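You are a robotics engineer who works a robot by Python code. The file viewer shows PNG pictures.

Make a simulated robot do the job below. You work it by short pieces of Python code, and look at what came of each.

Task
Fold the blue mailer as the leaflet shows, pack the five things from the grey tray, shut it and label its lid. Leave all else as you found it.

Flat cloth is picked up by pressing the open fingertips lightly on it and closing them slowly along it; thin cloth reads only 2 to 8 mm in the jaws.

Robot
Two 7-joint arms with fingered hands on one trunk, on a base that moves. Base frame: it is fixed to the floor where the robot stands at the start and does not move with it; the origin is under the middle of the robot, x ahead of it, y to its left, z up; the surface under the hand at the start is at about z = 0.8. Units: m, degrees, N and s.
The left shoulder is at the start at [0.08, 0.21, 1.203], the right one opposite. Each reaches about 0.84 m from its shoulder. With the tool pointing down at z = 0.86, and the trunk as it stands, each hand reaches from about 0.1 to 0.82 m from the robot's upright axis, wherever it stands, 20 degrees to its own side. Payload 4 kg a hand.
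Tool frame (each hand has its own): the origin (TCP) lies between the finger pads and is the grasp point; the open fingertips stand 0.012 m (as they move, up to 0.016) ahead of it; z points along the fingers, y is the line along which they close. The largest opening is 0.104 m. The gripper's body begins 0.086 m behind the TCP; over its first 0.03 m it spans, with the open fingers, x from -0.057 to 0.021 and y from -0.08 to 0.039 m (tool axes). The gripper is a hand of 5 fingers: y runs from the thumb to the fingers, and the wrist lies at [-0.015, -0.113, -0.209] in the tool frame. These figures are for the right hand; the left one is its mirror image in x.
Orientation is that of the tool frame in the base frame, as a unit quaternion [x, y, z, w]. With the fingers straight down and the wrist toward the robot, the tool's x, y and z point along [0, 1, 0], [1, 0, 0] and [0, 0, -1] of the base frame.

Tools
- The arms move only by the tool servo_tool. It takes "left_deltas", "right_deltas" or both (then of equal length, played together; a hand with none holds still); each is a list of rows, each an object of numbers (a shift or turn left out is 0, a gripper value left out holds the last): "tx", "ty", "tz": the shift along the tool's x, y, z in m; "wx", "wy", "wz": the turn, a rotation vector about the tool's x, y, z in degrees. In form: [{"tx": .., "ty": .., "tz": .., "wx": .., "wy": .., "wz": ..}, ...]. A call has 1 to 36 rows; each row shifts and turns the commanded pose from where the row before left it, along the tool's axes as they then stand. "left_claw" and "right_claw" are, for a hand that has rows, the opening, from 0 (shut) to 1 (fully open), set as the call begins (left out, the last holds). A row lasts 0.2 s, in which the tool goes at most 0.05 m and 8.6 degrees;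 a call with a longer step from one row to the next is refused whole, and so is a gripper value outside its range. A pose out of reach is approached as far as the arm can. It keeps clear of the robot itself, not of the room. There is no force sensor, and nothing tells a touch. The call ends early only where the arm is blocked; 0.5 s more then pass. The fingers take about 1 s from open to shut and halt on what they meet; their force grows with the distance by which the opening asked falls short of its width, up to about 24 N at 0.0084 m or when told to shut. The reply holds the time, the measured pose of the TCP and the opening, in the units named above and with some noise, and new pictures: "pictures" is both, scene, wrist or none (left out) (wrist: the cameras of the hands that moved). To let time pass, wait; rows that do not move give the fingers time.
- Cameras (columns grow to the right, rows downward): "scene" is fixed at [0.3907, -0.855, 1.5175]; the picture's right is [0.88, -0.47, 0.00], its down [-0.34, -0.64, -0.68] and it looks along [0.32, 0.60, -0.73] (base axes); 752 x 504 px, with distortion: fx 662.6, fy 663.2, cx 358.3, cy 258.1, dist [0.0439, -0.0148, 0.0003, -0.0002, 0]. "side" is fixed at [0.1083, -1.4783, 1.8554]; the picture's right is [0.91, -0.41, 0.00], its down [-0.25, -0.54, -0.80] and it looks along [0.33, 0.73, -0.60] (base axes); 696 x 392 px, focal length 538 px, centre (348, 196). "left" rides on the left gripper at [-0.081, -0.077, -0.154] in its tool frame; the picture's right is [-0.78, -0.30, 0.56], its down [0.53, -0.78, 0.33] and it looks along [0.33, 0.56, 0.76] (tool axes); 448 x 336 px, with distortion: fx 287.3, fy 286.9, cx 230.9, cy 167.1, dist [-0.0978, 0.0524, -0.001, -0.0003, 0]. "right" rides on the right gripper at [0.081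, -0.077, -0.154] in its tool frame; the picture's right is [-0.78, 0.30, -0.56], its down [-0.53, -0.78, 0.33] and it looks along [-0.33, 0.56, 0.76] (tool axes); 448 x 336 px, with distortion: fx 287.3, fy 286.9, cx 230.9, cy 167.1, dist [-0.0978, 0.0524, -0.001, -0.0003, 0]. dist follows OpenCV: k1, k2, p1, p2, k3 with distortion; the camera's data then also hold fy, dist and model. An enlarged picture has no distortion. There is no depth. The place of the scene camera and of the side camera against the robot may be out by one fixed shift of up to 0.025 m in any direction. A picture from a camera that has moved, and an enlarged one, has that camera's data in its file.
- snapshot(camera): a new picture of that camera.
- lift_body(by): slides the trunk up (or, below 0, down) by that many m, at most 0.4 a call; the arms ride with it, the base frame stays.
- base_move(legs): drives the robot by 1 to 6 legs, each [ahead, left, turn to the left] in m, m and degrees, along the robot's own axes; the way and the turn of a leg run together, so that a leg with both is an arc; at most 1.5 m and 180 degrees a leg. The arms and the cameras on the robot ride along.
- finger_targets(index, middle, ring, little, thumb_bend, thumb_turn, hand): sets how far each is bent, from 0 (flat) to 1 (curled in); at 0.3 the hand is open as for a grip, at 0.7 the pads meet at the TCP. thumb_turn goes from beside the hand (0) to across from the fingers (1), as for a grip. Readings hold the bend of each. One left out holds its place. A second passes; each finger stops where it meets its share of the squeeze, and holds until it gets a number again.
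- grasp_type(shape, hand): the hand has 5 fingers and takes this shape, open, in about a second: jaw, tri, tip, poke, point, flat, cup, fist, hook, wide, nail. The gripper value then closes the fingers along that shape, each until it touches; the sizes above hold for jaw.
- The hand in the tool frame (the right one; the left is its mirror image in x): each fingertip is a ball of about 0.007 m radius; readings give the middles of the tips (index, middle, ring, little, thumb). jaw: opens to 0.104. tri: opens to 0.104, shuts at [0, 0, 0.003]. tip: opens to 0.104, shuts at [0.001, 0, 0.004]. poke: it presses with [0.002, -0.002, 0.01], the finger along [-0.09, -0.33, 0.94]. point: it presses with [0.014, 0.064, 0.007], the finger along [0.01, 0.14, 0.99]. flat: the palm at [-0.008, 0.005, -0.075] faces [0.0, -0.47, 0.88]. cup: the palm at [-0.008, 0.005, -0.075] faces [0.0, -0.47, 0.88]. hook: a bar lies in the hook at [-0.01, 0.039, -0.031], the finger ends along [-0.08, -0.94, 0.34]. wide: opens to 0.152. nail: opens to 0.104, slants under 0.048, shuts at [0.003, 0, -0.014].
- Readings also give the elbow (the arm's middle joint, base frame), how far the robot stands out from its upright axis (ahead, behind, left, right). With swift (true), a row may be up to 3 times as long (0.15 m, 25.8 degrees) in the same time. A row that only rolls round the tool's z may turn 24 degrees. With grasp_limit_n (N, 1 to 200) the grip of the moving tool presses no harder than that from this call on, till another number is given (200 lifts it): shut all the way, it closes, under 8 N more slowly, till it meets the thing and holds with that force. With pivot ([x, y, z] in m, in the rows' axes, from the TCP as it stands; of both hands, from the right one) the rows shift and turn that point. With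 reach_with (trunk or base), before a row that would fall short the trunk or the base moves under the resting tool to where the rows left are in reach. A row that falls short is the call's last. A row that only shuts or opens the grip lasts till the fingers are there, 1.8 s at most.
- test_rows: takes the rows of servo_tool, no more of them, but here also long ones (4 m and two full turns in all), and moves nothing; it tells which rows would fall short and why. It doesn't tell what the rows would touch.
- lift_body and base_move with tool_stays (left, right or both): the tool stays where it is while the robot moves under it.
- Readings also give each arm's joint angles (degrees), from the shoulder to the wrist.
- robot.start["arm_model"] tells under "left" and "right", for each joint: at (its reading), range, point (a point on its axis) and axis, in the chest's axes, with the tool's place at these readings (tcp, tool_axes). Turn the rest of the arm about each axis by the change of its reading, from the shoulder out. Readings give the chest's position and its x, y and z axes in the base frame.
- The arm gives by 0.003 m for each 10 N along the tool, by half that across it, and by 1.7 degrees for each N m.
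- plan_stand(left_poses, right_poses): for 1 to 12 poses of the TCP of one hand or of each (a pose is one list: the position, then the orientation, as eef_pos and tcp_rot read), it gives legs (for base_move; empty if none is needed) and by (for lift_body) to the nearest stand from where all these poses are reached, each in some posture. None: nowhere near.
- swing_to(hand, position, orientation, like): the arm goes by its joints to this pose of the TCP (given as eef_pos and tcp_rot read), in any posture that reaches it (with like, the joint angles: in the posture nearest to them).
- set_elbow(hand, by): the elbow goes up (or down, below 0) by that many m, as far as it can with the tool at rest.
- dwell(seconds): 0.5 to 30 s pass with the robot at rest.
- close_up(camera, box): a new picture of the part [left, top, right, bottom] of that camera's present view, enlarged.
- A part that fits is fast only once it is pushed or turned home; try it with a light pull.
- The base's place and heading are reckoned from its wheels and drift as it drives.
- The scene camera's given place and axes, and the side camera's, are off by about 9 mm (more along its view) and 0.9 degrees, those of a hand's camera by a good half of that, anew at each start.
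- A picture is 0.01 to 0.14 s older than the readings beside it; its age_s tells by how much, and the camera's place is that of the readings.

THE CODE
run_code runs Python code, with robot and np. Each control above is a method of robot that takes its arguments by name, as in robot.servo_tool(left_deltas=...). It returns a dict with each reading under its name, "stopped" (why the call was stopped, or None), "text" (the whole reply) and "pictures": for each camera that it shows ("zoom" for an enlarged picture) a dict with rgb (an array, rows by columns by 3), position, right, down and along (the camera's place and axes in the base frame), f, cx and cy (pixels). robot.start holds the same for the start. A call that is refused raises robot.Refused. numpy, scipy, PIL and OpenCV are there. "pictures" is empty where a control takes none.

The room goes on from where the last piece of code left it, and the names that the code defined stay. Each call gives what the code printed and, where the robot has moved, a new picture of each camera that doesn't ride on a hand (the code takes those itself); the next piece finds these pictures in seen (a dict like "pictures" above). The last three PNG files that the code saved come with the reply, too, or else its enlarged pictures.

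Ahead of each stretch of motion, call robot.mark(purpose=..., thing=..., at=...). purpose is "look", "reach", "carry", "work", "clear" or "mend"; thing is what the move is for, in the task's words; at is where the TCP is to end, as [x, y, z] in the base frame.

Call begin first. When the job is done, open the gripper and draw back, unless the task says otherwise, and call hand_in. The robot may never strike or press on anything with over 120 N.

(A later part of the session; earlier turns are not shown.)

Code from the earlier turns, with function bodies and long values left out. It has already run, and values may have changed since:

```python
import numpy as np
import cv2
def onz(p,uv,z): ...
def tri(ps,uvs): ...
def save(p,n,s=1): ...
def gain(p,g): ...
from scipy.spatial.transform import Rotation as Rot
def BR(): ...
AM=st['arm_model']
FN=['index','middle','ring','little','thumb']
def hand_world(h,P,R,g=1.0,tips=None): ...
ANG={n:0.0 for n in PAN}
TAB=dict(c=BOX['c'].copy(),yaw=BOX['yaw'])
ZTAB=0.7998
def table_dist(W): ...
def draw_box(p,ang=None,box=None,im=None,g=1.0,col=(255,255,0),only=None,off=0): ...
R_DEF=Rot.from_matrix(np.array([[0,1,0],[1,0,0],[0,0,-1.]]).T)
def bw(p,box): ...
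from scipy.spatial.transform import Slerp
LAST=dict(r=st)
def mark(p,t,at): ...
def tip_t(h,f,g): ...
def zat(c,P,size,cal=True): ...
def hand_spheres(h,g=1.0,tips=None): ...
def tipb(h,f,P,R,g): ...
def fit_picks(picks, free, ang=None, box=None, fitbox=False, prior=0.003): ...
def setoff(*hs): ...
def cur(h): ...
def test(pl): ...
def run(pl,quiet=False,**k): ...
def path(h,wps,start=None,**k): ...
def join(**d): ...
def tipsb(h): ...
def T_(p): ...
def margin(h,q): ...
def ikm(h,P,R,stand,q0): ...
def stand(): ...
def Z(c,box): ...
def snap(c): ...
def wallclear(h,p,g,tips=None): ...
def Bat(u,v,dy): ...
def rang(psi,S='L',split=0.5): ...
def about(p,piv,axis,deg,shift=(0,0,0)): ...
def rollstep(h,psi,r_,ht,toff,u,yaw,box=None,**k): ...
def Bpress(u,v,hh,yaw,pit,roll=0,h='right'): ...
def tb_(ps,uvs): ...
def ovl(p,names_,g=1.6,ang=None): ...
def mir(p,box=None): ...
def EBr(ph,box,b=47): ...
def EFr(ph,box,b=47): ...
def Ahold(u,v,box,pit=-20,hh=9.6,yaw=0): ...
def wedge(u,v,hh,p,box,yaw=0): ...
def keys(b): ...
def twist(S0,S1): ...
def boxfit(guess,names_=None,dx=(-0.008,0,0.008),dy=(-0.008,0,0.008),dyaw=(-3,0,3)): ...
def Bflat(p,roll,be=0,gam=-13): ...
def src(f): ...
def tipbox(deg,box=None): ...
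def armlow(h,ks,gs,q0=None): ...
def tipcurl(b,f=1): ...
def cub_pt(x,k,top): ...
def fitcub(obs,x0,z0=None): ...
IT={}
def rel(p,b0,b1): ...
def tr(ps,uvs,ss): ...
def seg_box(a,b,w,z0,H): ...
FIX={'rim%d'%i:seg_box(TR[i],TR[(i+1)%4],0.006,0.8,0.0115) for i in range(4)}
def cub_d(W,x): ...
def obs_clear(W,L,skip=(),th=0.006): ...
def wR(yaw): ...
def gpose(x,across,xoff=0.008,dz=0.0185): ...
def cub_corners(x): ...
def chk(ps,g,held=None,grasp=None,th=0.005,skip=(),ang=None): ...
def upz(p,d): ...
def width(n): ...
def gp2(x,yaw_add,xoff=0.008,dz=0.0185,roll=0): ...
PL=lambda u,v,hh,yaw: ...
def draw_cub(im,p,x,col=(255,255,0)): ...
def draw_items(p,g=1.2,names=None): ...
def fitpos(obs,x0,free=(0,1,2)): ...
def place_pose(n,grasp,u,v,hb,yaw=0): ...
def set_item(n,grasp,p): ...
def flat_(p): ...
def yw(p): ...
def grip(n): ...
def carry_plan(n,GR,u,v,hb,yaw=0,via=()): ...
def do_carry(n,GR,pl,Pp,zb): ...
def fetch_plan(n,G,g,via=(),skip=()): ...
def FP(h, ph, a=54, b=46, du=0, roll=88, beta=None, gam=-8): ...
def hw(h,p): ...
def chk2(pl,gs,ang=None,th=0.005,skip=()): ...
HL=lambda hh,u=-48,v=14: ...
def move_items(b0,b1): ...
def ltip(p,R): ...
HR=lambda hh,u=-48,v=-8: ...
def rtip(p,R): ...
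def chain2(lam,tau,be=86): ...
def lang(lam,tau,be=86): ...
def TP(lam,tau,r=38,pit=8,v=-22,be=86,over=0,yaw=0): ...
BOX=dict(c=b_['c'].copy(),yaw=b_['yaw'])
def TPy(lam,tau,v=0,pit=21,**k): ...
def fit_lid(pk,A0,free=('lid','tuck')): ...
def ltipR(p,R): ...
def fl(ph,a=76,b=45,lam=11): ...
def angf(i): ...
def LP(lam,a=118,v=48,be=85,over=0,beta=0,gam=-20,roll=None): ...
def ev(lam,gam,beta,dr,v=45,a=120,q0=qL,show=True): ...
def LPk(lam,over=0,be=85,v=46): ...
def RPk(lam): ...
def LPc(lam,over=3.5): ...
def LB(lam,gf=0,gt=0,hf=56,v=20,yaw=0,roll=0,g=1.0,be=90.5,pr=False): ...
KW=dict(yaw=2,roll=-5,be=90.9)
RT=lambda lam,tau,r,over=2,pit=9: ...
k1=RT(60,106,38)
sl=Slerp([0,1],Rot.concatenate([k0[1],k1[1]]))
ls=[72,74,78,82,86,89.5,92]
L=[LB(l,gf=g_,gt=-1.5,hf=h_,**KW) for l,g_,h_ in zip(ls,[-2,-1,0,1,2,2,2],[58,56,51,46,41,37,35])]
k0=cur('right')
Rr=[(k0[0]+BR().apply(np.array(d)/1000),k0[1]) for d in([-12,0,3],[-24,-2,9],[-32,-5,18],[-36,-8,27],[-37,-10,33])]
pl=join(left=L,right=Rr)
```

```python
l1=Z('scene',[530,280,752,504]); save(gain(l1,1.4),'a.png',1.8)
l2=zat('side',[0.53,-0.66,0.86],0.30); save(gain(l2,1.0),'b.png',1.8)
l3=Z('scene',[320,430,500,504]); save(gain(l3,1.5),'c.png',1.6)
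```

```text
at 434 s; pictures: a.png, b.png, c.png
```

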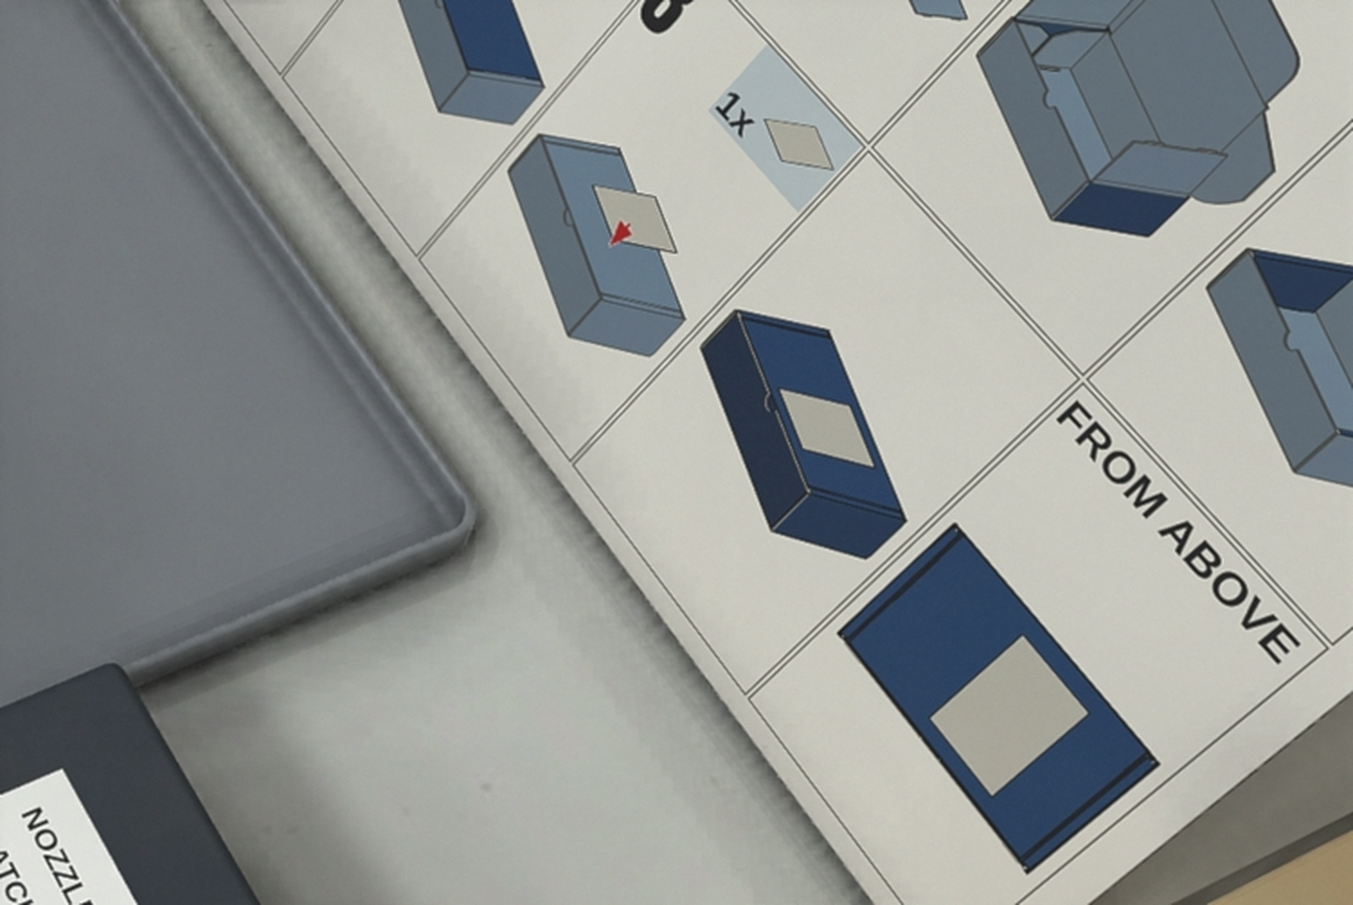

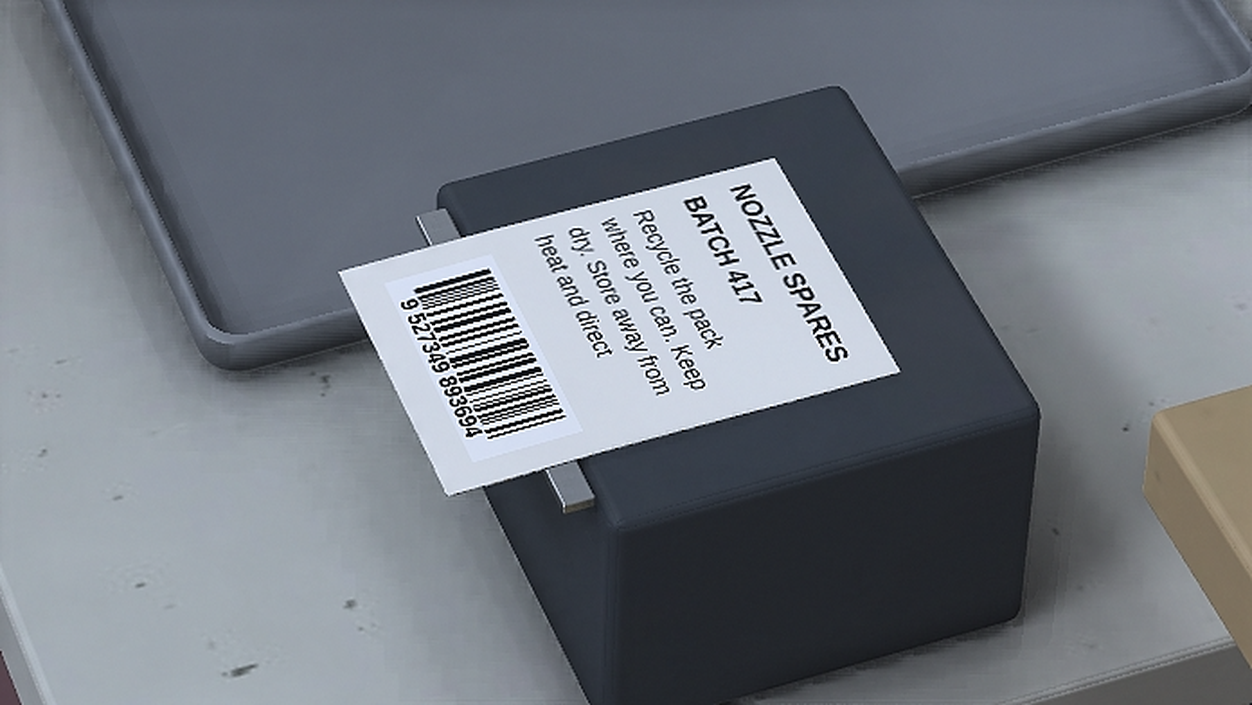

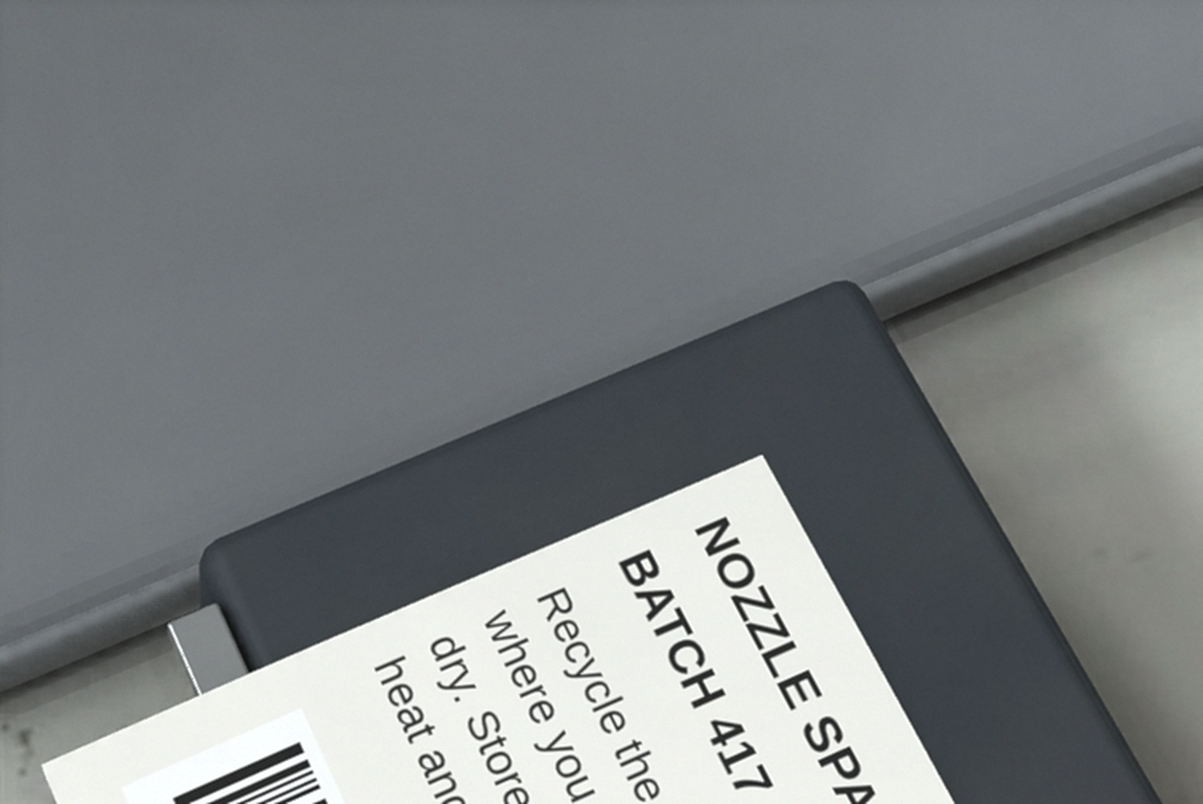

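```python
Hm=cv2.getPerspectiveTransform(np.float32([[955,523],[1160,763],[1028,873],[838,633]]),np.float32([[75.5,116.8],[75.5,-116.8],[-75.5,-116.8],[-75.5,116.8]]))
lc=cv2.perspectiveTransform(np.float32([[[1023,634],[1089,713],[992,797],[930,718]]]),Hm)[0]; print(lc.round(1),lc.mean(0))
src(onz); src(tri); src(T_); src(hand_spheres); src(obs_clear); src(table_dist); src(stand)
k=1.8; q=1.6
BLw=tri([(l2,(775/k,158/k)),(l3,(763/q,455/q))]) ; FLw=tri([(l2,(339/k,272/k)),(l3,(42/q,764/q))]); print(BLw,FLw)
```

```text
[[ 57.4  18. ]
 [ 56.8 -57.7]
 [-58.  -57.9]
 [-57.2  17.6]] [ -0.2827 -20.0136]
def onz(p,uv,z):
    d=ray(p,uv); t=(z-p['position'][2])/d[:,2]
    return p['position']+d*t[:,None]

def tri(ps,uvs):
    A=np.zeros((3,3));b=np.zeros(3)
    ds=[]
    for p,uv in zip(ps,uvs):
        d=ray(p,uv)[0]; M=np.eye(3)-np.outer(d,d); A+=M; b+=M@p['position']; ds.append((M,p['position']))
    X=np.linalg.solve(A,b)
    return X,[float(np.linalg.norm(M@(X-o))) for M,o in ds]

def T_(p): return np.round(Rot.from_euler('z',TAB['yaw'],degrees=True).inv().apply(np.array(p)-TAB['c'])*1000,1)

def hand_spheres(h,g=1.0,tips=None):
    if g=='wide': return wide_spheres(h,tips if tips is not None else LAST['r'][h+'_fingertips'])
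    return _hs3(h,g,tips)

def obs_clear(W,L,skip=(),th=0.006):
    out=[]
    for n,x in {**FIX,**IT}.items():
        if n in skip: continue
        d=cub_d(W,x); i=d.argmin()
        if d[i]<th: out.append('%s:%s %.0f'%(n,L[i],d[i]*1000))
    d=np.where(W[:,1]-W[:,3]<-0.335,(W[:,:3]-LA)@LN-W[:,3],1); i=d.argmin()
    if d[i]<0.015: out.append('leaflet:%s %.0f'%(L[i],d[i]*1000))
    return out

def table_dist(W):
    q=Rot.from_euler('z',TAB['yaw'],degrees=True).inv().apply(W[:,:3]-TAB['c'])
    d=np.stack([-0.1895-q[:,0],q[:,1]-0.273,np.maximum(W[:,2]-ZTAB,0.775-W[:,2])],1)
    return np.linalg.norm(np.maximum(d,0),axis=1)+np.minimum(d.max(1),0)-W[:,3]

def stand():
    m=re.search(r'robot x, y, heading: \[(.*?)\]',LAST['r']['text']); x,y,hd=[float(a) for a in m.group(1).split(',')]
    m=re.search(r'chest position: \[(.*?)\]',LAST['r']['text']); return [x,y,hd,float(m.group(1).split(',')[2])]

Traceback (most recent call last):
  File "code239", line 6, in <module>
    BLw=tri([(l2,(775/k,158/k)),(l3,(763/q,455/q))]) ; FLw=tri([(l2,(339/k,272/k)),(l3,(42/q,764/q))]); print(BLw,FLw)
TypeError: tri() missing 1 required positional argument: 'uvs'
at 434 s; pictures: none, as the robot has not moved
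```

```python
k=1.8; q=1.6
print(tri([l2,l3],[(775/k,158/k),(763/q,455/q)]),tri([l2,l3],[(339/k,272/k),(42/q,764/q)]))
print('bar corner',tri([l2,l3],[(414/k,218/k),(167/q,623/q)]))
for z in (0.8764,):
    LC=onz(l2,np.array([[775,158],[901,371],[448,496],[339,272]])/k,z); print(LC*1000, np.linalg.norm(LC-np.roll(LC,1,0),axis=1)*1000)
    print(onz(l3,np.array([[763,455],[42,764]])/q,z)*1000)
print('bar',onz(l2,np.array([[414,218],[563,508],[594,501]])/k,0.875)*1000)
print('disp',onz(l2,np.array([[437,188],[840,85],[1040,410],[615,528]])/k,0.874)*1000,onz(l2,np.array([[1021,617]])/k,0.7998)*1000)
sd=snap('side'); sc=snap('scene')
ze=Z('side',[270,240,450,380]); save(gain(ze,1.2),'a.png',1.6)
print(TAB,FIX,ZTAB)
print(onz(sc,[(150,258),(180,370),(212,490)],0.7998)*1000)
S,Ls=hand_spheres('right',0.0)
for s,l in zip(S,Ls):
    if l.startswith(('thumb','index','palm','wrist','cam','body')): print(l,np.round(s*1000),end='; ')
```

```text
(array([ 0.5851, -0.6278,  0.8758]), [5.353921338783751e-05, 5.3539213387717764e-05]) (array([ 0.4716, -0.6185,  0.8746]), [4.249394583402078e-05, 4.249394583380103e-05])
bar corner (array([ 0.4966, -0.6079,  0.873 ]), [0.00024448691478409817, 0.00024448691478396297])
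[[ 584.6797 -628.3622  876.4   ]
 [ 578.833  -703.7717  876.4   ]
 [ 464.8701 -695.6861  876.4   ]
 [ 470.871  -620.1466  876.4   ]] [114.1048  75.6358 114.2494  75.7774]
[[ 584.8964 -628.0643  876.4   ]
 [ 471.3916 -619.2437  876.4   ]]
bar [[ 495.4892 -609.6726  875.    ]
 [ 488.0334 -708.64    875.    ]
 [ 495.4792 -709.6299  875.    ]]
disp [[ 505.3412 -601.6826  874.    ]
 [ 612.811  -609.8131  874.    ]
 [ 603.8736 -726.068   874.    ]
 [ 496.7002 -718.1601  874.    ]] [[ 605.4713 -725.0046  799.8   ]]
{'c': array([ 0.6166, -0.0423,  0.8   ]), 'yaw': np.float64(-4.362547083397872)} {'rim0': array([ 0.627 , -0.33  , -4.1035,  0.2963,  0.006 ,  0.0115,  0.8   ]), 'rim1': array([  0.7646,  -0.4673, -94.6233,   0.2543,   0.006 ,   0.0115,   0.8   ]), 'rim2': array([  0.6062,  -0.5821, 175.3677,   0.2972,   0.006 ,   0.0115,   0.8   ]), 'rim3': array([ 0.4687, -0.4447, 85.1664,  0.2516,  0.006 ,  0.0115,  0.8   ]), 'disp': array([ 0.5543, -0.6646, -4.8   ,  0.109 ,  0.118 ,  0.0755,  0.8   ]), 'label': array([ 0.5251, -0.6621, -4.2   ,  0.114 ,  0.076 ,  0.001 ,  0.8755])} 0.7998
[[ 425.4449 -134.7801  799.8   ]
 [ 404.2571 -340.7903  799.8   ]
 [ 387.7057 -505.7911  799.8   ]]
index [  9.  28. -76.  11.]; index [  9.  27. -71.  11.]; index [  9.  27. -66.  11.]; index [  8.  26. -60.  10.]; index [  8.  26. -55.  10.]; index [  8.  25. -50.  10.]; index [  8.  25. -45.  10.]; index [  7.  24. -40.  10.]; index [  7.  24. -34.  10.]; index [  7.  23. -29.  10.]; index [  7.  23. -29.  10.]; index [  7.  22. -24.   9.]; index [  7.  20. -19.   9.]; index [  7.  18. -14.   9.]; index [ 6. 16. -9.  8.]; index [ 6. 16. -9.  8.]; index [ 6. 13. -4.  8.]; index [ 6. 10. -0.  8.]; index [6. 7. 4. 7.]; index_nail [ 3.  9. 13.  1.]; index_nail [ 9.  9. 13.  1.]; thumb [  4. -36.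 -88.  16.]; thumb [  4. -35. -82.  15.]; thumb [  3. -34. -77.  15.]; thumb [  3. -33. -71.  14.]; thumb [  2. -32. -66.  14.]; thumb [  2. -31. -60.  13.]; thumb [  1. -30. -55.  13.]; thumb [  1. -29. -49.  12.]; thumb [  1. -29. -49.  12.]; thumb [  1. -27. -45.  12.]; thumb [  1. -26. -40.  11.]; thumb [  1. -24. -35.  11.]; thumb [  0. -23. -30.  11.]; thumb [  0. -22. -25.  10.]; thumb [  0. -20. -20.  10.]; thumb [  0. -19. -15.  10.]; thumb [  0. -19. -15.  10.]; thumb [  0. -16. -11.   9.]; thumb [  0. -13.  -6.   8.]; thumb [  0. -11.  -2.   8.]; thumb [ 0. -8.  3.  7.]; thumb_nail [ -3. -11.  12.   1.]; thumb_nail [  3. -11.  12.   1.]; palm [  8.  20. -79.  15.]; palm [  8.  11. -85.  16.]; palm [  8.   1. -90.  17.]; palm [  8.  -8. -96.  18.]; palm [  8.  -8. -96.  18.]; palm [   5.  -17. -102.   19.]; palm [   2.  -27. -107.   19.]; palm [  -1.  -36. -113.   20.]; palm [ -8.  20. -79.  15.]; palm [ -8.  11. -85.  16.]; palm [ -7.   1. -90.  17.]; palm [ -7.  -8. -96.  18.]; palm [ -7.  -8. -96.  18.]; palm [  -8.  -17. -102.   19.]; palm [  -9.  -27. -107.   19.]; palm [ -10.  -36. -113.   20.]; palm [-25.  20. -79.  15.]; palm [-24.  11. -85.  16.]; palm [-23.   1. -90.  17.]; palm [-22.  -8. -96.  18.]; palm [-22.  -8. -96.  18.]; palm [ -21.  -17. -102.   19.]; palm [ -20.  -27. -107.   19.]; palm [ -19.  -36. -113.   20.]; palm [-42.  20. -79.  15.]; palm [-40.  11. -85.  16.]; palm [-39.   1. -90.  17.]; palm [-38.  -8. -96.  18.]; palm [-38.  -8. -96.  18.]; palm [ -35.  -17. -102.   19.]; palm [ -32.  -27. -107.   19.]; palm [ -29.  -36. -113.   20.]; wrist [ -15.  -52. -128.   36.]; wrist [ -15.  -63. -143.   38.]; wrist [ -15.  -74. -157.   40.]; wrist [ -15.  -85. -172.   42.]; wrist [ -15.  -85. -172.   42.]; wrist [ -15.  -94. -184.   47.]; wrist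 [ -15. -104. -197.   51.]; wrist [ -15. -113. -209.   56.]; cam [  85.  -84. -165.   22.]; cam [  70.  -84. -170.   19.]; cam [  55.  -85. -175.   15.]; cam [  40.  -85. -180.   12.];
at 437 s; pictures: a.png
```

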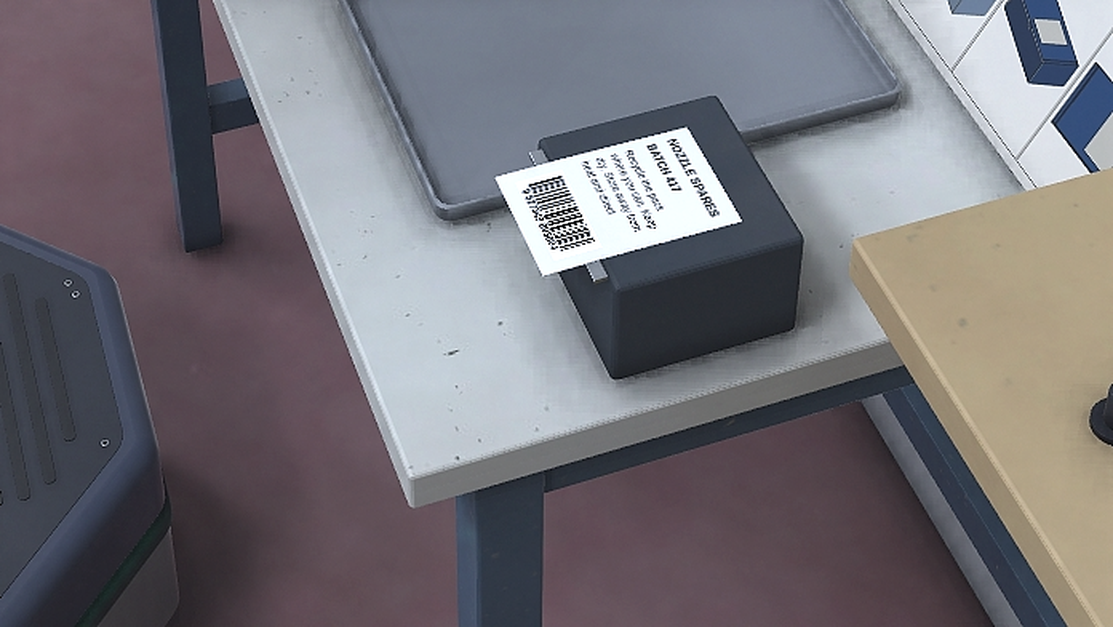

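```python
LBL=dict(c=np.array([0.5249,-0.6619,0.8758]),yaw=-4.4)
FIX['label']=np.array([0.5249,-0.6619,-4.4,0.114,0.076,0.001,0.8753]); FIX['disp']=np.array([0.5547,-0.6640,-4.4,0.109,0.118,0.0745,0.8])
FIX['bar']=np.array([0.4957,-0.6595,-4.4,0.008,0.1,0.004,0.870])
def hrel(psi,pit,up):
    R=Rot.from_euler('z',psi,degrees=True)*Rot.from_euler('y',-pit,degrees=True)*R_DEF
    return R*Rot.from_euler('z',180,degrees=True) if up else R
q0=np.array(LAST['r']['right_joint angles'],float); print(AM['right']['range'])
def multi(h,P,R,q0,st=None,n=8):
    rs=np.random.RandomState(0); best=[]
    rg=np.array(AM[h]['range'])
    for i in range(n):
        qq=q0 if i==0 else np.r_[q0[:4]+rs.randn(4)*20,rs.uniform(-150,150),rs.uniform(-90,90),rs.uniform(-160,160)]
        q,e,pts=ikm(h,P,R,st or stand(),qq)
        if e<1 and not any(np.abs(q-b[0])[4:].max()<40 for b in best): best.append((q,pts))
    return best
for up in (0,1):
  for psi in (-20,0,15):
    Rr=hrel(psi,82 if not up else 90,up)
    Rp=Rot.from_euler('z',LBL['yaw'],degrees=True)*Rr; Pp=LBL['c']+Rot.from_euler('z',LBL['yaw'],degrees=True).apply([-0.052,0,0])
    Rq=BR()*Rot.from_euler('y',12,degrees=True)*Rr; Pq=bw([-52,-20,98],BOX)
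    print('up',up,'psi',psi)
    for nm,P,R in(('pick',Pp,Rp),('place',Pq,Rq)):
        for q,pts in multi('right',P,R,q0): print('   ',nm,q.round(),round(margin('right',q).min()),'elb',pts[3].round(2),'wr',pts[5].round(2))
```

```text
[[-107.0, 107.0], [-66.0, 124.0], [-147.0, 147.0], [2.0, 147.0], [-164.0, 164.0], [-115.0, 115.0], [-172.0, 172.0]]
up 0 psi -20
    pick [ 101.   56. -137.   63.   73.   82.   -4.] 6 elb [ 0.08 -0.54  1.03] wr [ 0.26 -0.58  0.8 ]
    pick [  53.    6.   14.   63.  134.  -69. -131.] 30 elb [ 0.18 -0.3   0.89] wr [ 0.26 -0.58  0.8 ]
    place [ -11.   28.  -80.   69.  -76. -106.   96.] 9 elb [ 0.31 -0.31  0.92] wr [ 0.37 -0.02  0.86]
    place [  72.  -24. -109.   69.   43.   70.  -73.] 35 elb [ 0.13 -0.19  0.91] wr [ 0.37 -0.02  0.86]
up 0 psi 0
    pick [  99.   54. -126.   46.   48.   85.   24.] 8 elb [ 0.09 -0.53  1.02] wr [ 0.25 -0.66  0.8 ]
    pick [  68.   20.    5.   46.  120.  -89. -118.] 26 elb [ 0.19 -0.38  0.9 ] wr [ 0.25 -0.66  0.8 ]
    pick [ 100.   52. -123.   46. -136.  -84. -154.] 7 elb [ 0.08 -0.53  1.01] wr [ 0.25 -0.66  0.8 ]
    place [  14.   37. -114.   83.  -69.  -99.  108.] 16 elb [ 0.34 -0.38  0.95] wr [ 0.35 -0.09  0.87]
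    place [  46.    5. -106.   83.   72.   66.  -73.] 41 elb [ 0.17 -0.33  0.89] wr [ 0.35 -0.09  0.87]
up 0 psi 15
    pick [ 89.  46. -88.  25.   9.  96.  49.] 18 elb [ 0.13 -0.51  0.98] wr [ 0.25 -0.71  0.8 ]
    pick [  75.   35.  -12.   25.  125. -102. -119.] 13 elb [ 0.19 -0.45  0.93] wr [ 0.25 -0.71  0.8 ]
    pick [  87.   53. -120.   25. -139.  -99. -138.] 16 elb [ 0.14 -0.54  1.01] wr [ 0.25 -0.71  0.8 ]
    place [  18.   51. -131.   89.  -63.  -97.  124.] 16 elb [ 0.38 -0.41  1.01] wr [ 0.35 -0.15  0.86]
    place [  54.   22. -124.   89.   81.   63.  -62.] 23 elb [ 0.21 -0.41  0.91] wr [ 0.35 -0.15  0.86]
    place [  68.  -48.  -50.   89.  116.  -50. -156.] 16 elb [ 0.09 -0.08  1.  ] wr [ 0.35 -0.15  0.86]
up 1 psi -20
    pick [  96.   93. -140.  102.  -32.  -23.  -49.] 7 elb [ 0.09 -0.59  1.22] wr [ 0.29 -0.56  0.99]
    place [ -15.   88. -116.   84.   57.  -91.  -53.] 24 elb [ 0.47 -0.27  1.18] wr [ 0.44 -0.    1.05]
    place [ -16.   89. -118.   84. -121.   90.  127.] 25 elb [ 0.47 -0.27  1.19] wr [ 0.44 -0.    1.05]
up 1 psi 0
    pick [ 106.   87. -130.   91.    4.   12. -108.] 1 elb [ 0.04 -0.57  1.18] wr [ 0.26 -0.63  0.99]
    pick [  98.   95. -142.   91. -124.  -18.   31.] 5 elb [ 0.08 -0.58  1.23] wr [ 0.26 -0.63  0.99]
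    pick [-60. -61.  76.  91.  97. -33. 132.] 5 elb [-0.   -0.5   1.04] wr [ 0.26 -0.63  0.99]
    place [  -4.   91. -120.  100.   46.  -78.  -58.] 27 elb [ 0.47 -0.33  1.2 ] wr [ 0.41 -0.07  1.06]
    place [  -3.   88. -117.  100. -136.   80.  120.] 28 elb [ 0.47 -0.33  1.19] wr [ 0.41 -0.07  1.06]
up 1 psi 15
    pick [ 97.  29. -40.  78.  69. -84. 108.] 10 elb [ 0.13 -0.42  0.92] wr [ 0.26 -0.68  0.99]
    pick [ 104.   85. -126.   78.  -11.   33. -102.] 3 elb [ 0.05 -0.57  1.17] wr [ 0.26 -0.68  0.99]
    pick [  81.   25.  -16.   78. -121.   91.  -75.] 24 elb [ 0.17 -0.41  0.91] wr [ 0.26 -0.68  0.99]
    place [ 75. -51. -86. 108. -38. -59. 165.] 7 elb [ 0.11 -0.07  1.  ] wr [ 0.4  -0.13  1.05]
    place [   9.   87. -118.  108. -148.   69.  110.] 16 elb [ 0.45 -0.39  1.18] wr [ 0.4  -0.13  1.05]
    place [  18.   62. -101.  108.   19.  -81.  -95.] 34 elb [ 0.4  -0.43  1.05] wr [ 0.4  -0.13  1.05]
at 437 s; pictures: none, as the robot has not moved
```

```python
k0=cur('left'); L=[(k0[0]+BR().apply(np.array(d)/1000),k0[1]) for d in([1,0,4],[3,0,10],[6,0,20],[9,2,34],[11,4,48])]
mark('clear','mailer lid',L[-1][0])
r=run(dict(left=L)); print(tipsb('left'))
s1=Z('scene',[150,70,400,280]); f2=zat('side',bw([0,0,60],BOX),0.36)
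save(gain(s1,1.8),'a.png',1.5); save(gain(f2,1.4),'b.png',1.7)
h1=snap('left'); h2=snap('right'); save(np.hstack([gain(h1,1.2),gain(h2,1.3)]),'c.png',1.7)
```

```text
left P [ 0.6865 -0.0933  0.9061] err [1.  0.1 0.3] [0.1 0.2 0.1] off [ 1.3 -0.7  1.6] open 0.1003 bend [0.31, 0.3, 0.3, 0.3, 0.32, 0.97] q [ 20.  82. -89.  69.  73. -74.  52.]
right P [ 0.4278 -0.0779  0.8878] err [-3.  -1.6 -0.1] [0.2 0.6 0.5] off [ 1.7 -0.2 -0.4] open 0.1475 bend [0.0, 0.0, 0.0, 0.0, 0.27, 0.98] q [  -3.   76. -111.  122.   28. -104.  120.]
t 439.0 stopped None
[[ 95.   8.  84.]
 [ 97.  24.  80.]
 [ 98.  42.  82.]
 [101.  59. 100.]
 [-14.  14. 126.]]
at 439 s; pictures: scene, side, a.png, b.png, c.png
```

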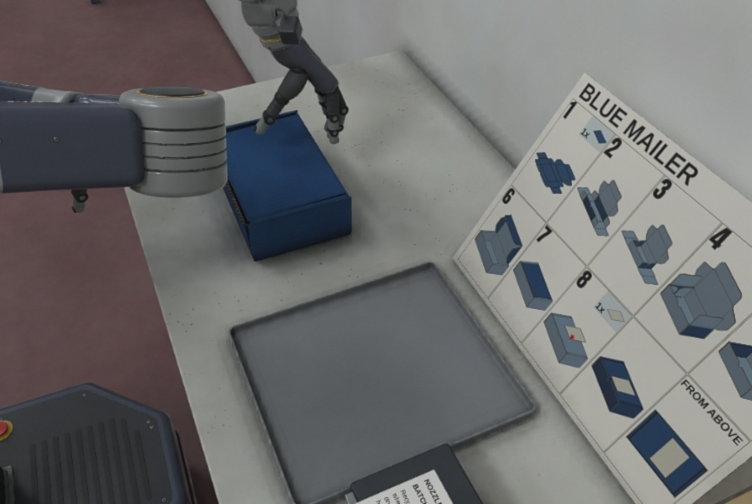

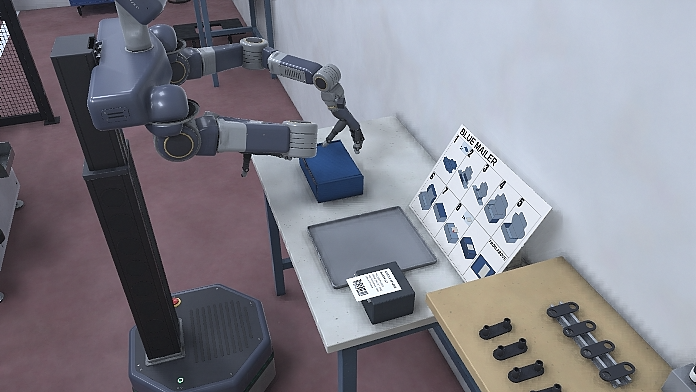

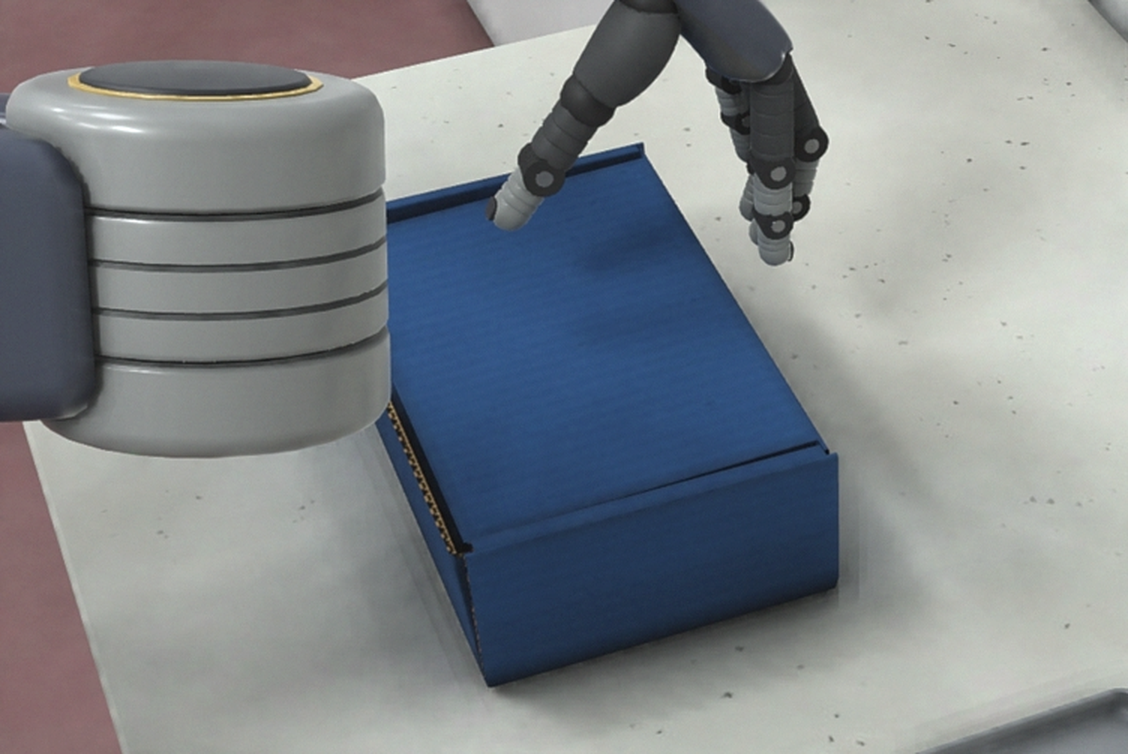

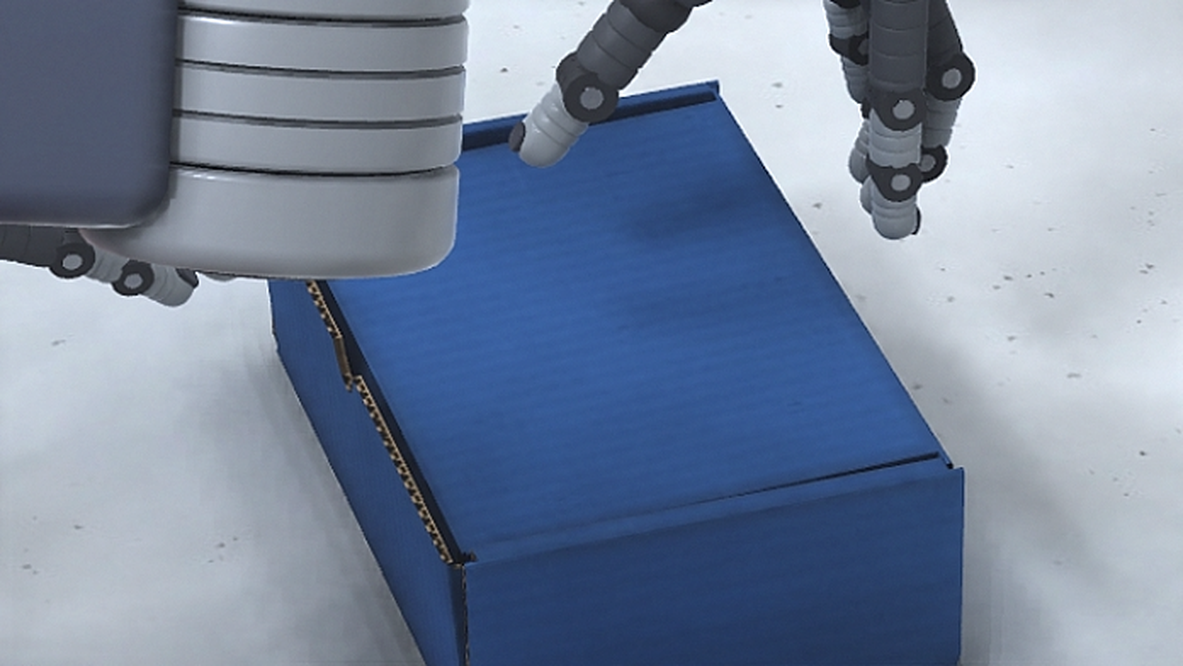

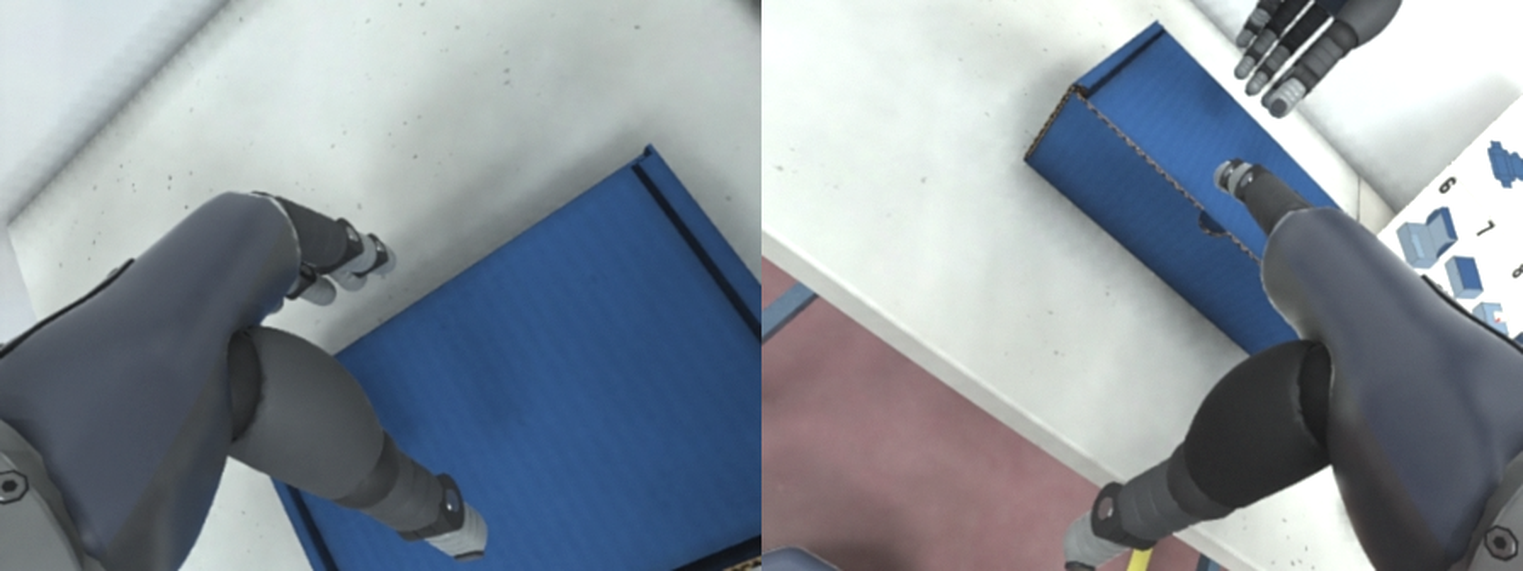

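```python
k=1.7; q=1.5
pk=[(f2,(962/k,468/k),'sideR',(75.5,-186.5),None),(f2,(467/k,564/k),'sideR',(-75.5,-186.5),None),(f2,(717/k,81/k),'sideL',(75.5,186.5),None),
    (s1,(837/q,454/q),'sideR',(75.5,-186.5),None),(s1,(468/q,555/q),'sideR',(-75.5,-186.5),None),(s1,(489/q,687/q),'sideR',(-75.5,-115.5),None),(s1,(837/q,587/q),'sideR',(75.5,-115.5),None),
    (s1,(642/q,143/q),'sideL',(75.5,186.5),None),
    (h2,(1024/k-448,159/k),'sideL',(-75.5,115.5),None),(h2,(1157/k-448,21/k),'sideL',(75.5,186.5),None),(h1,(651/k,144/k),'sideR',(75.5,-186.5),None),
    (f2,(420/k,470/k),'lid',(290,-104,-1),(290,104,-1)),(f2,(520/k,135/k),'lid',(150,104,-1),(290,104,-1)),(f2,(400/k,460/k),'front',(-145.5,-100),(-145.5,100)),(f2,(840/k,297/k),'back',(145.5,-100),(145.5,100))]
a,b=fit_picks(pk,['back','lid','front'],{**ANG,**lang(90,90,90.5),'dustL':95},fitbox=True); print(a['lid']+a['back']-90)
ANG.update(a); BOX.update(b); ANG['tuck']=88
save(draw_box(f2,g=1.4,only=['lid','back','sideR','sideL','front']),'b.png',1.7)
setoff('left','right')
def PICK(psi,pit=90,depth=8,dz=0,back=0,lat=0):
    RL=Rot.from_euler('z',LBL['yaw'],degrees=True); R=RL*hrel(psi,pit,1)
    return LBL['c']+RL.apply([(-57+depth-back)/1000,lat/1000,dz/1000])-R.apply([0,-0.0005,0.0035]),R
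def track(h,rows,q0=None,st=None,pr=1):
    q=np.array(LAST['r'][h+'_joint angles'],float) if q0 is None else q0; out=[]
    for i,(P,R) in enumerate(rows):
        q,e,pts=ikm(h,P,R,st or stand(),q); out.append(q)
        if pr and (i%pr==0 or i==len(rows)-1): print(i,q.round(),round(e,1),round(margin(h,q).min()),'elb',pts[3].round(2),'wr',pts[5].round(2))
    return out
for psi in (-15,-25,-35):
    k1=PICK(psi,back=45); print(psi,np.round(np.degrees((cur('right')[1].inv()*k1[1]).as_rotvec())))
    for P,R in (k1,PICK(psi)):
        for q_,pts in multi('right',P,R,np.array([96,93,-140,102,-32,-23,-49.]),n=1): print('   ',q_.round(),round(margin('right',q_).min()),'elb',pts[3].round(2),'wr',pts[5].round(2))
```

```text
{'back': 92.8, 'lid': 88.5, 'front': 85.8} res [ 0.3 -0.1  0.1 -0.5  0.3  0.1  0.4 -0.4 -0.4  0.3  0.2  0.3 -0.7  0.3  0.1 -0.4  0.8  0.7  1.1  0.7  1.2  0.8 -0.7 -0.5 -1.4 -1.3 -1.6  0.1 -0.1
  0.4 -0.1  0.5 -0.2 -0.4  0.3 -0.   0.4] {'c': array([ 0.6407, -0.1031,  0.8   ]), 'yaw': np.float64(-5.4341818202578835)}
91.22030091103971
-15 [  24. -108. -124.]
    [ 103.   96. -145.  103.  -64.  -20.  -24.] 2 elb [ 0.06 -0.57  1.23] wr [ 0.23 -0.57  0.99]
    [  99.   91. -138.  100.  -44.  -16.  -44.] 8 elb [ 0.07 -0.58  1.21] wr [ 0.28 -0.57  0.99]
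-25 [  33. -103. -118.]
    [ 101.   94. -144.  108.  -34.  -29.  -48.] 3 elb [ 0.06 -0.58  1.22] wr [ 0.25 -0.54  0.99]
    [  97.   89. -137.  104.  -19.  -29.  -62.] 10 elb [ 0.08 -0.59  1.2 ] wr [ 0.3  -0.54  0.99]
-35 [  42.  -97. -111.]
    [  99.   90. -142.  111.  -17.  -42.  -57.] 5 elb [ 0.08 -0.58  1.21] wr [ 0.27 -0.51  0.99]
    [  94.   86. -135.  106.   -7.  -42.  -68.] 12 elb [ 0.1  -0.59  1.18] wr [ 0.32 -0.51  0.99]
at 439 s; pictures: b.png
```

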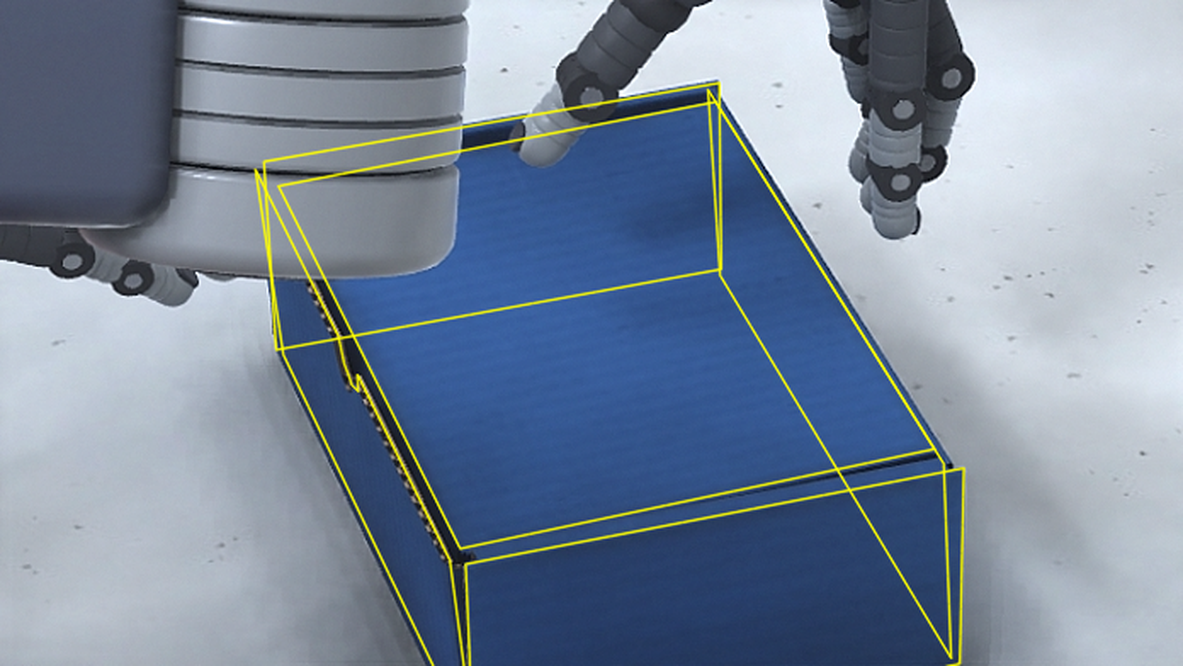

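```python
ANG.update(lang(91.5,88,90.5))
HL=73.9
def PLACE(psi,tilt=15,depth=8,up=0,du=0,dv=0):
    # the label's rear edge on the lid at u=+57, v=-20
    RL=BR()*Rot.from_euler('y',tilt,degrees=True); R=RL*hrel(psi,90,1)
    return bw([57+du,-20+dv,HL+up],BOX)+RL.apply([-(114-depth)/1000,0,0.0005])-R.apply([0,-0.0005,0.0035]),R
k0=cur('right')
for psi in (-10,-20,-30):
    k1=PICK(psi,back=40,dz=3); sl=Slerp([0,1],Rot.concatenate([k0[1],k1[1]]))
    w=[(np.array([0.43,-0.25,0.945]),sl(0.3)),(np.array([0.42,-0.5,0.93]),sl(0.75)),k1,PICK(psi),PICK(psi,back=10,dz=50),(np.array([0.52,-0.40,0.965]),PLACE(psi,tilt=6)[1]),PLACE(psi,up=30),PLACE(psi)]
    rows=path('right',w,step=0.045,rstep=8.3); print(psi,len(rows)); test(dict(right=rows))
    if psi==-20: track('right',rows,pr=3)
```

```text
-10 44
test: 44 rows; right hand would fall short: row 8, 9, 10, 11, 12, 13, 14, 15, 16, 17, 18, 19, 20, 21, 22, 23, 24, 25, 26, 27, 28, 29, 30 (row 8: the arm would meet the robot's body; short by 0.022 m and 6.0 degrees; another posture of the arm reaches the last pose; with reach_with the robot looks for a place from which the rows are in reach)
-20 43
test: 43 rows; right hand would fall short: row 10, 11, 12, 13, 14, 15, 16, 17, 18, 19, 20, 21, 22, 23, 24, 25, 26, 27 (row 10: the arm would meet the robot's body; short by 0.022 m and 7.0 degrees; another posture of the arm reaches the last pose; with reach_with the robot looks for a place from which the rows are in reach)
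0 [  -2.   90. -116.  126.   39.  -95.  121.] 0.0 20 elb [ 0.47 -0.34  1.2 ] wr [ 0.29 -0.12  1.1 ]
3 [  12.   98. -111.  134.   46.  -91.   95.] 0.0 13 elb [ 0.44 -0.41  1.24] wr [ 0.3  -0.16  1.14]
6 [  28.   98. -107.  139.   47.  -90.   65.] 0.0 8 elb [ 0.4  -0.48  1.24] wr [ 0.31 -0.21  1.15]
9 [  44.   95. -110.  143.   40.  -88.   36.] 0.0 4 elb [ 0.34 -0.54  1.22] wr [ 0.31 -0.25  1.14]
12 [  65.   87. -116.  145.   26.  -85.    1.] 0.0 2 elb [ 0.25 -0.59  1.18] wr [ 0.3  -0.3   1.13]
15 [  85.   90. -127.  144.   13.  -69.  -26.] 0.0 3 elb [ 0.14 -0.6   1.2 ] wr [ 0.28 -0.35  1.11]
18 [  96.  101. -137.  136.   -3.  -48.  -37.] 0.0 10 elb [ 0.09 -0.58  1.26] wr [ 0.26 -0.41  1.08]
21 [ 101.  100. -143.  118.  -26.  -30.  -40.] 0.0 4 elb [ 0.07 -0.57  1.26] wr [ 0.25 -0.51  1.03]
24 [  99.   92. -140.  103.  -34.  -22.  -50.] 0.0 7 elb [ 0.07 -0.58  1.22] wr [ 0.27 -0.56  0.99]
27 [  99.  104. -135.  113.  -18.  -22.  -58.] 0.0 8 elb [ 0.08 -0.57  1.27] wr [ 0.28 -0.54  1.06]
30 [  92.   99. -127.  129.    9.  -47.  -80.] 0.0 15 elb [ 0.11 -0.59  1.25] wr [ 0.31 -0.43  1.09]
33 [  64.   78. -114.  134.   17.  -88.  -84.] 0.0 13 elb [ 0.25 -0.58  1.14] wr [ 0.35 -0.3   1.1 ]
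36 [  20.   94. -114.  120.   45.  -94.  -56.] 0.0 21 elb [ 0.43 -0.45  1.22] wr [ 0.39 -0.17  1.11]
39 [  -5.   95. -113.   97.   60.  -92.  -56.] 0.0 23 elb [ 0.46 -0.32  1.23] wr [ 0.43 -0.05  1.1 ]
42 [ -11.   87. -114.   86.   57.  -90.  -59.] 0.0 25 elb [ 0.47 -0.29  1.18] wr [ 0.44 -0.02  1.06]
-30 42
test: 42 rows; every row is in reach
at 439 s; pictures: scene, side
```

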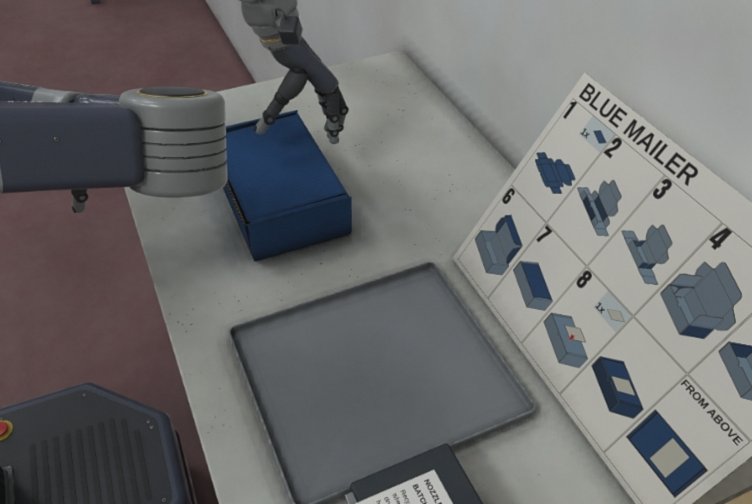

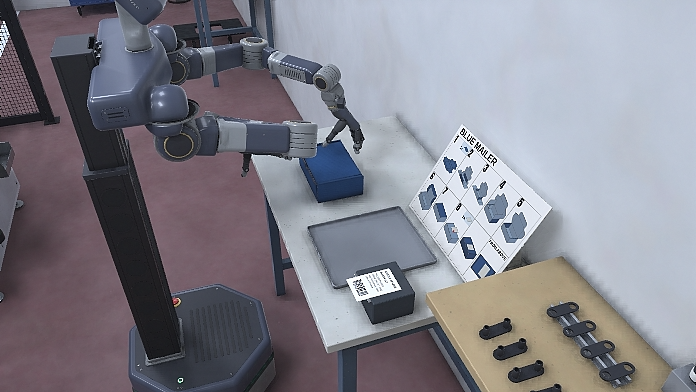

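```python
IT0=dict(IT); IT.clear()
PSI=-18
k1=PICK(PSI,back=38,dz=2); sl=Slerp([0,1],Rot.concatenate([k0[1],k1[1]]))
w=[(np.array([0.485,-0.23,0.935]),sl(0.27)),(np.array([0.49,-0.42,0.925]),sl(0.6)),(np.array([0.445,-0.585,0.898]),sl(0.88)),k1]
rows=path('right',w,step=0.045,rstep=8.3); print(len(rows))
w2=[PICK(PSI),PICK(PSI,back=10,dz=50),(np.array([0.53,-0.40,0.955]),PLACE(PSI,tilt=6)[1]),PLACE(PSI,up=30),PLACE(PSI)]
rows2=path('right',w2,start=k1,step=0.045,rstep=8.3)
test(dict(right=rows)); test(dict(right=rows+rows2))
track('right',rows,pr=3)
print('wide'); chk2(dict(right=rows[:8]),dict(left=1.0,right='wide'),ang=ANG,th=0.015)
print('open'); chk2(dict(right=rows[:14]),dict(left=1.0,right=1.0),ang=ANG,th=0.015)
print('0.3'); chk2(dict(right=rows+rows2[:1]),dict(left=1.0,right=0.3),ang=ANG,th=0.015)
P,R=PICK(PSI); W,Lb=hand_world('right',P,R,0.0); print(obs_clear(W,Lb,('label',),0.01))
RLb=Rot.from_euler('z',LBL['yaw'],degrees=True)
print([np.round(RLb.inv().apply(P+R.apply(tip_t('right',f,0.0))-LBL['c'])*1000+[57,0,0],1) for f in FN])
```

```text
20
test: 20 rows; every row is in reach
test: 39 rows; every row is in reach
0 [   2.   88. -113.  125.   37.  -95.  114.] 0.0 20 elb [ 0.46 -0.36  1.18] wr [ 0.3  -0.12  1.1 ]
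3 [  22.   94. -107.  128.   43.  -87.   74.] 0.0 19 elb [ 0.42 -0.46  1.21] wr [ 0.35 -0.17  1.14]
6 [  38.   91. -106.  131.   41.  -84.   38.] 0.0 16 elb [ 0.37 -0.52  1.2 ] wr [ 0.36 -0.23  1.14]
9 [  57.   84. -109.  133.   31.  -81.    0.] 0.0 14 elb [ 0.28 -0.57  1.16] wr [ 0.36 -0.29  1.12]
12 [  79.   80. -116.  132.   20.  -69.  -37.] 0.0 15 elb [ 0.17 -0.6   1.15] wr [ 0.34 -0.35  1.09]
15 [  93.   94. -134.  127.    0.  -44.  -46.] 0.0 13 elb [ 0.1  -0.59  1.23] wr [ 0.3  -0.43  1.05]
18 [ 101.   97. -143.  112.  -34.  -26.  -42.] 0.0 4 elb [ 0.07 -0.58  1.24] wr [ 0.25 -0.53  1.01]
19 [ 102.   95. -144.  104.  -50.  -22.  -36.] 0.0 3 elb [ 0.06 -0.58  1.23] wr [ 0.24 -0.56  0.99]
wide
open
0.3
  18 L [] R ['label:middle_nail 12']
  20 L [] R ['disp:ring_nail 5', 'label:index 15', 'bar:middle 12']
['disp:ring_nail 8', 'bar:ring_nail 0']
[array([ 6.6, -5.9, -7.5]), array([11.9, 10.3, -7.5]), array([13. , 26.8, -8.5]), array([  6.2,  44.7, -10.5]), array([7.5, 0.2, 7.5])]
at 439 s; pictures: scene, side
```

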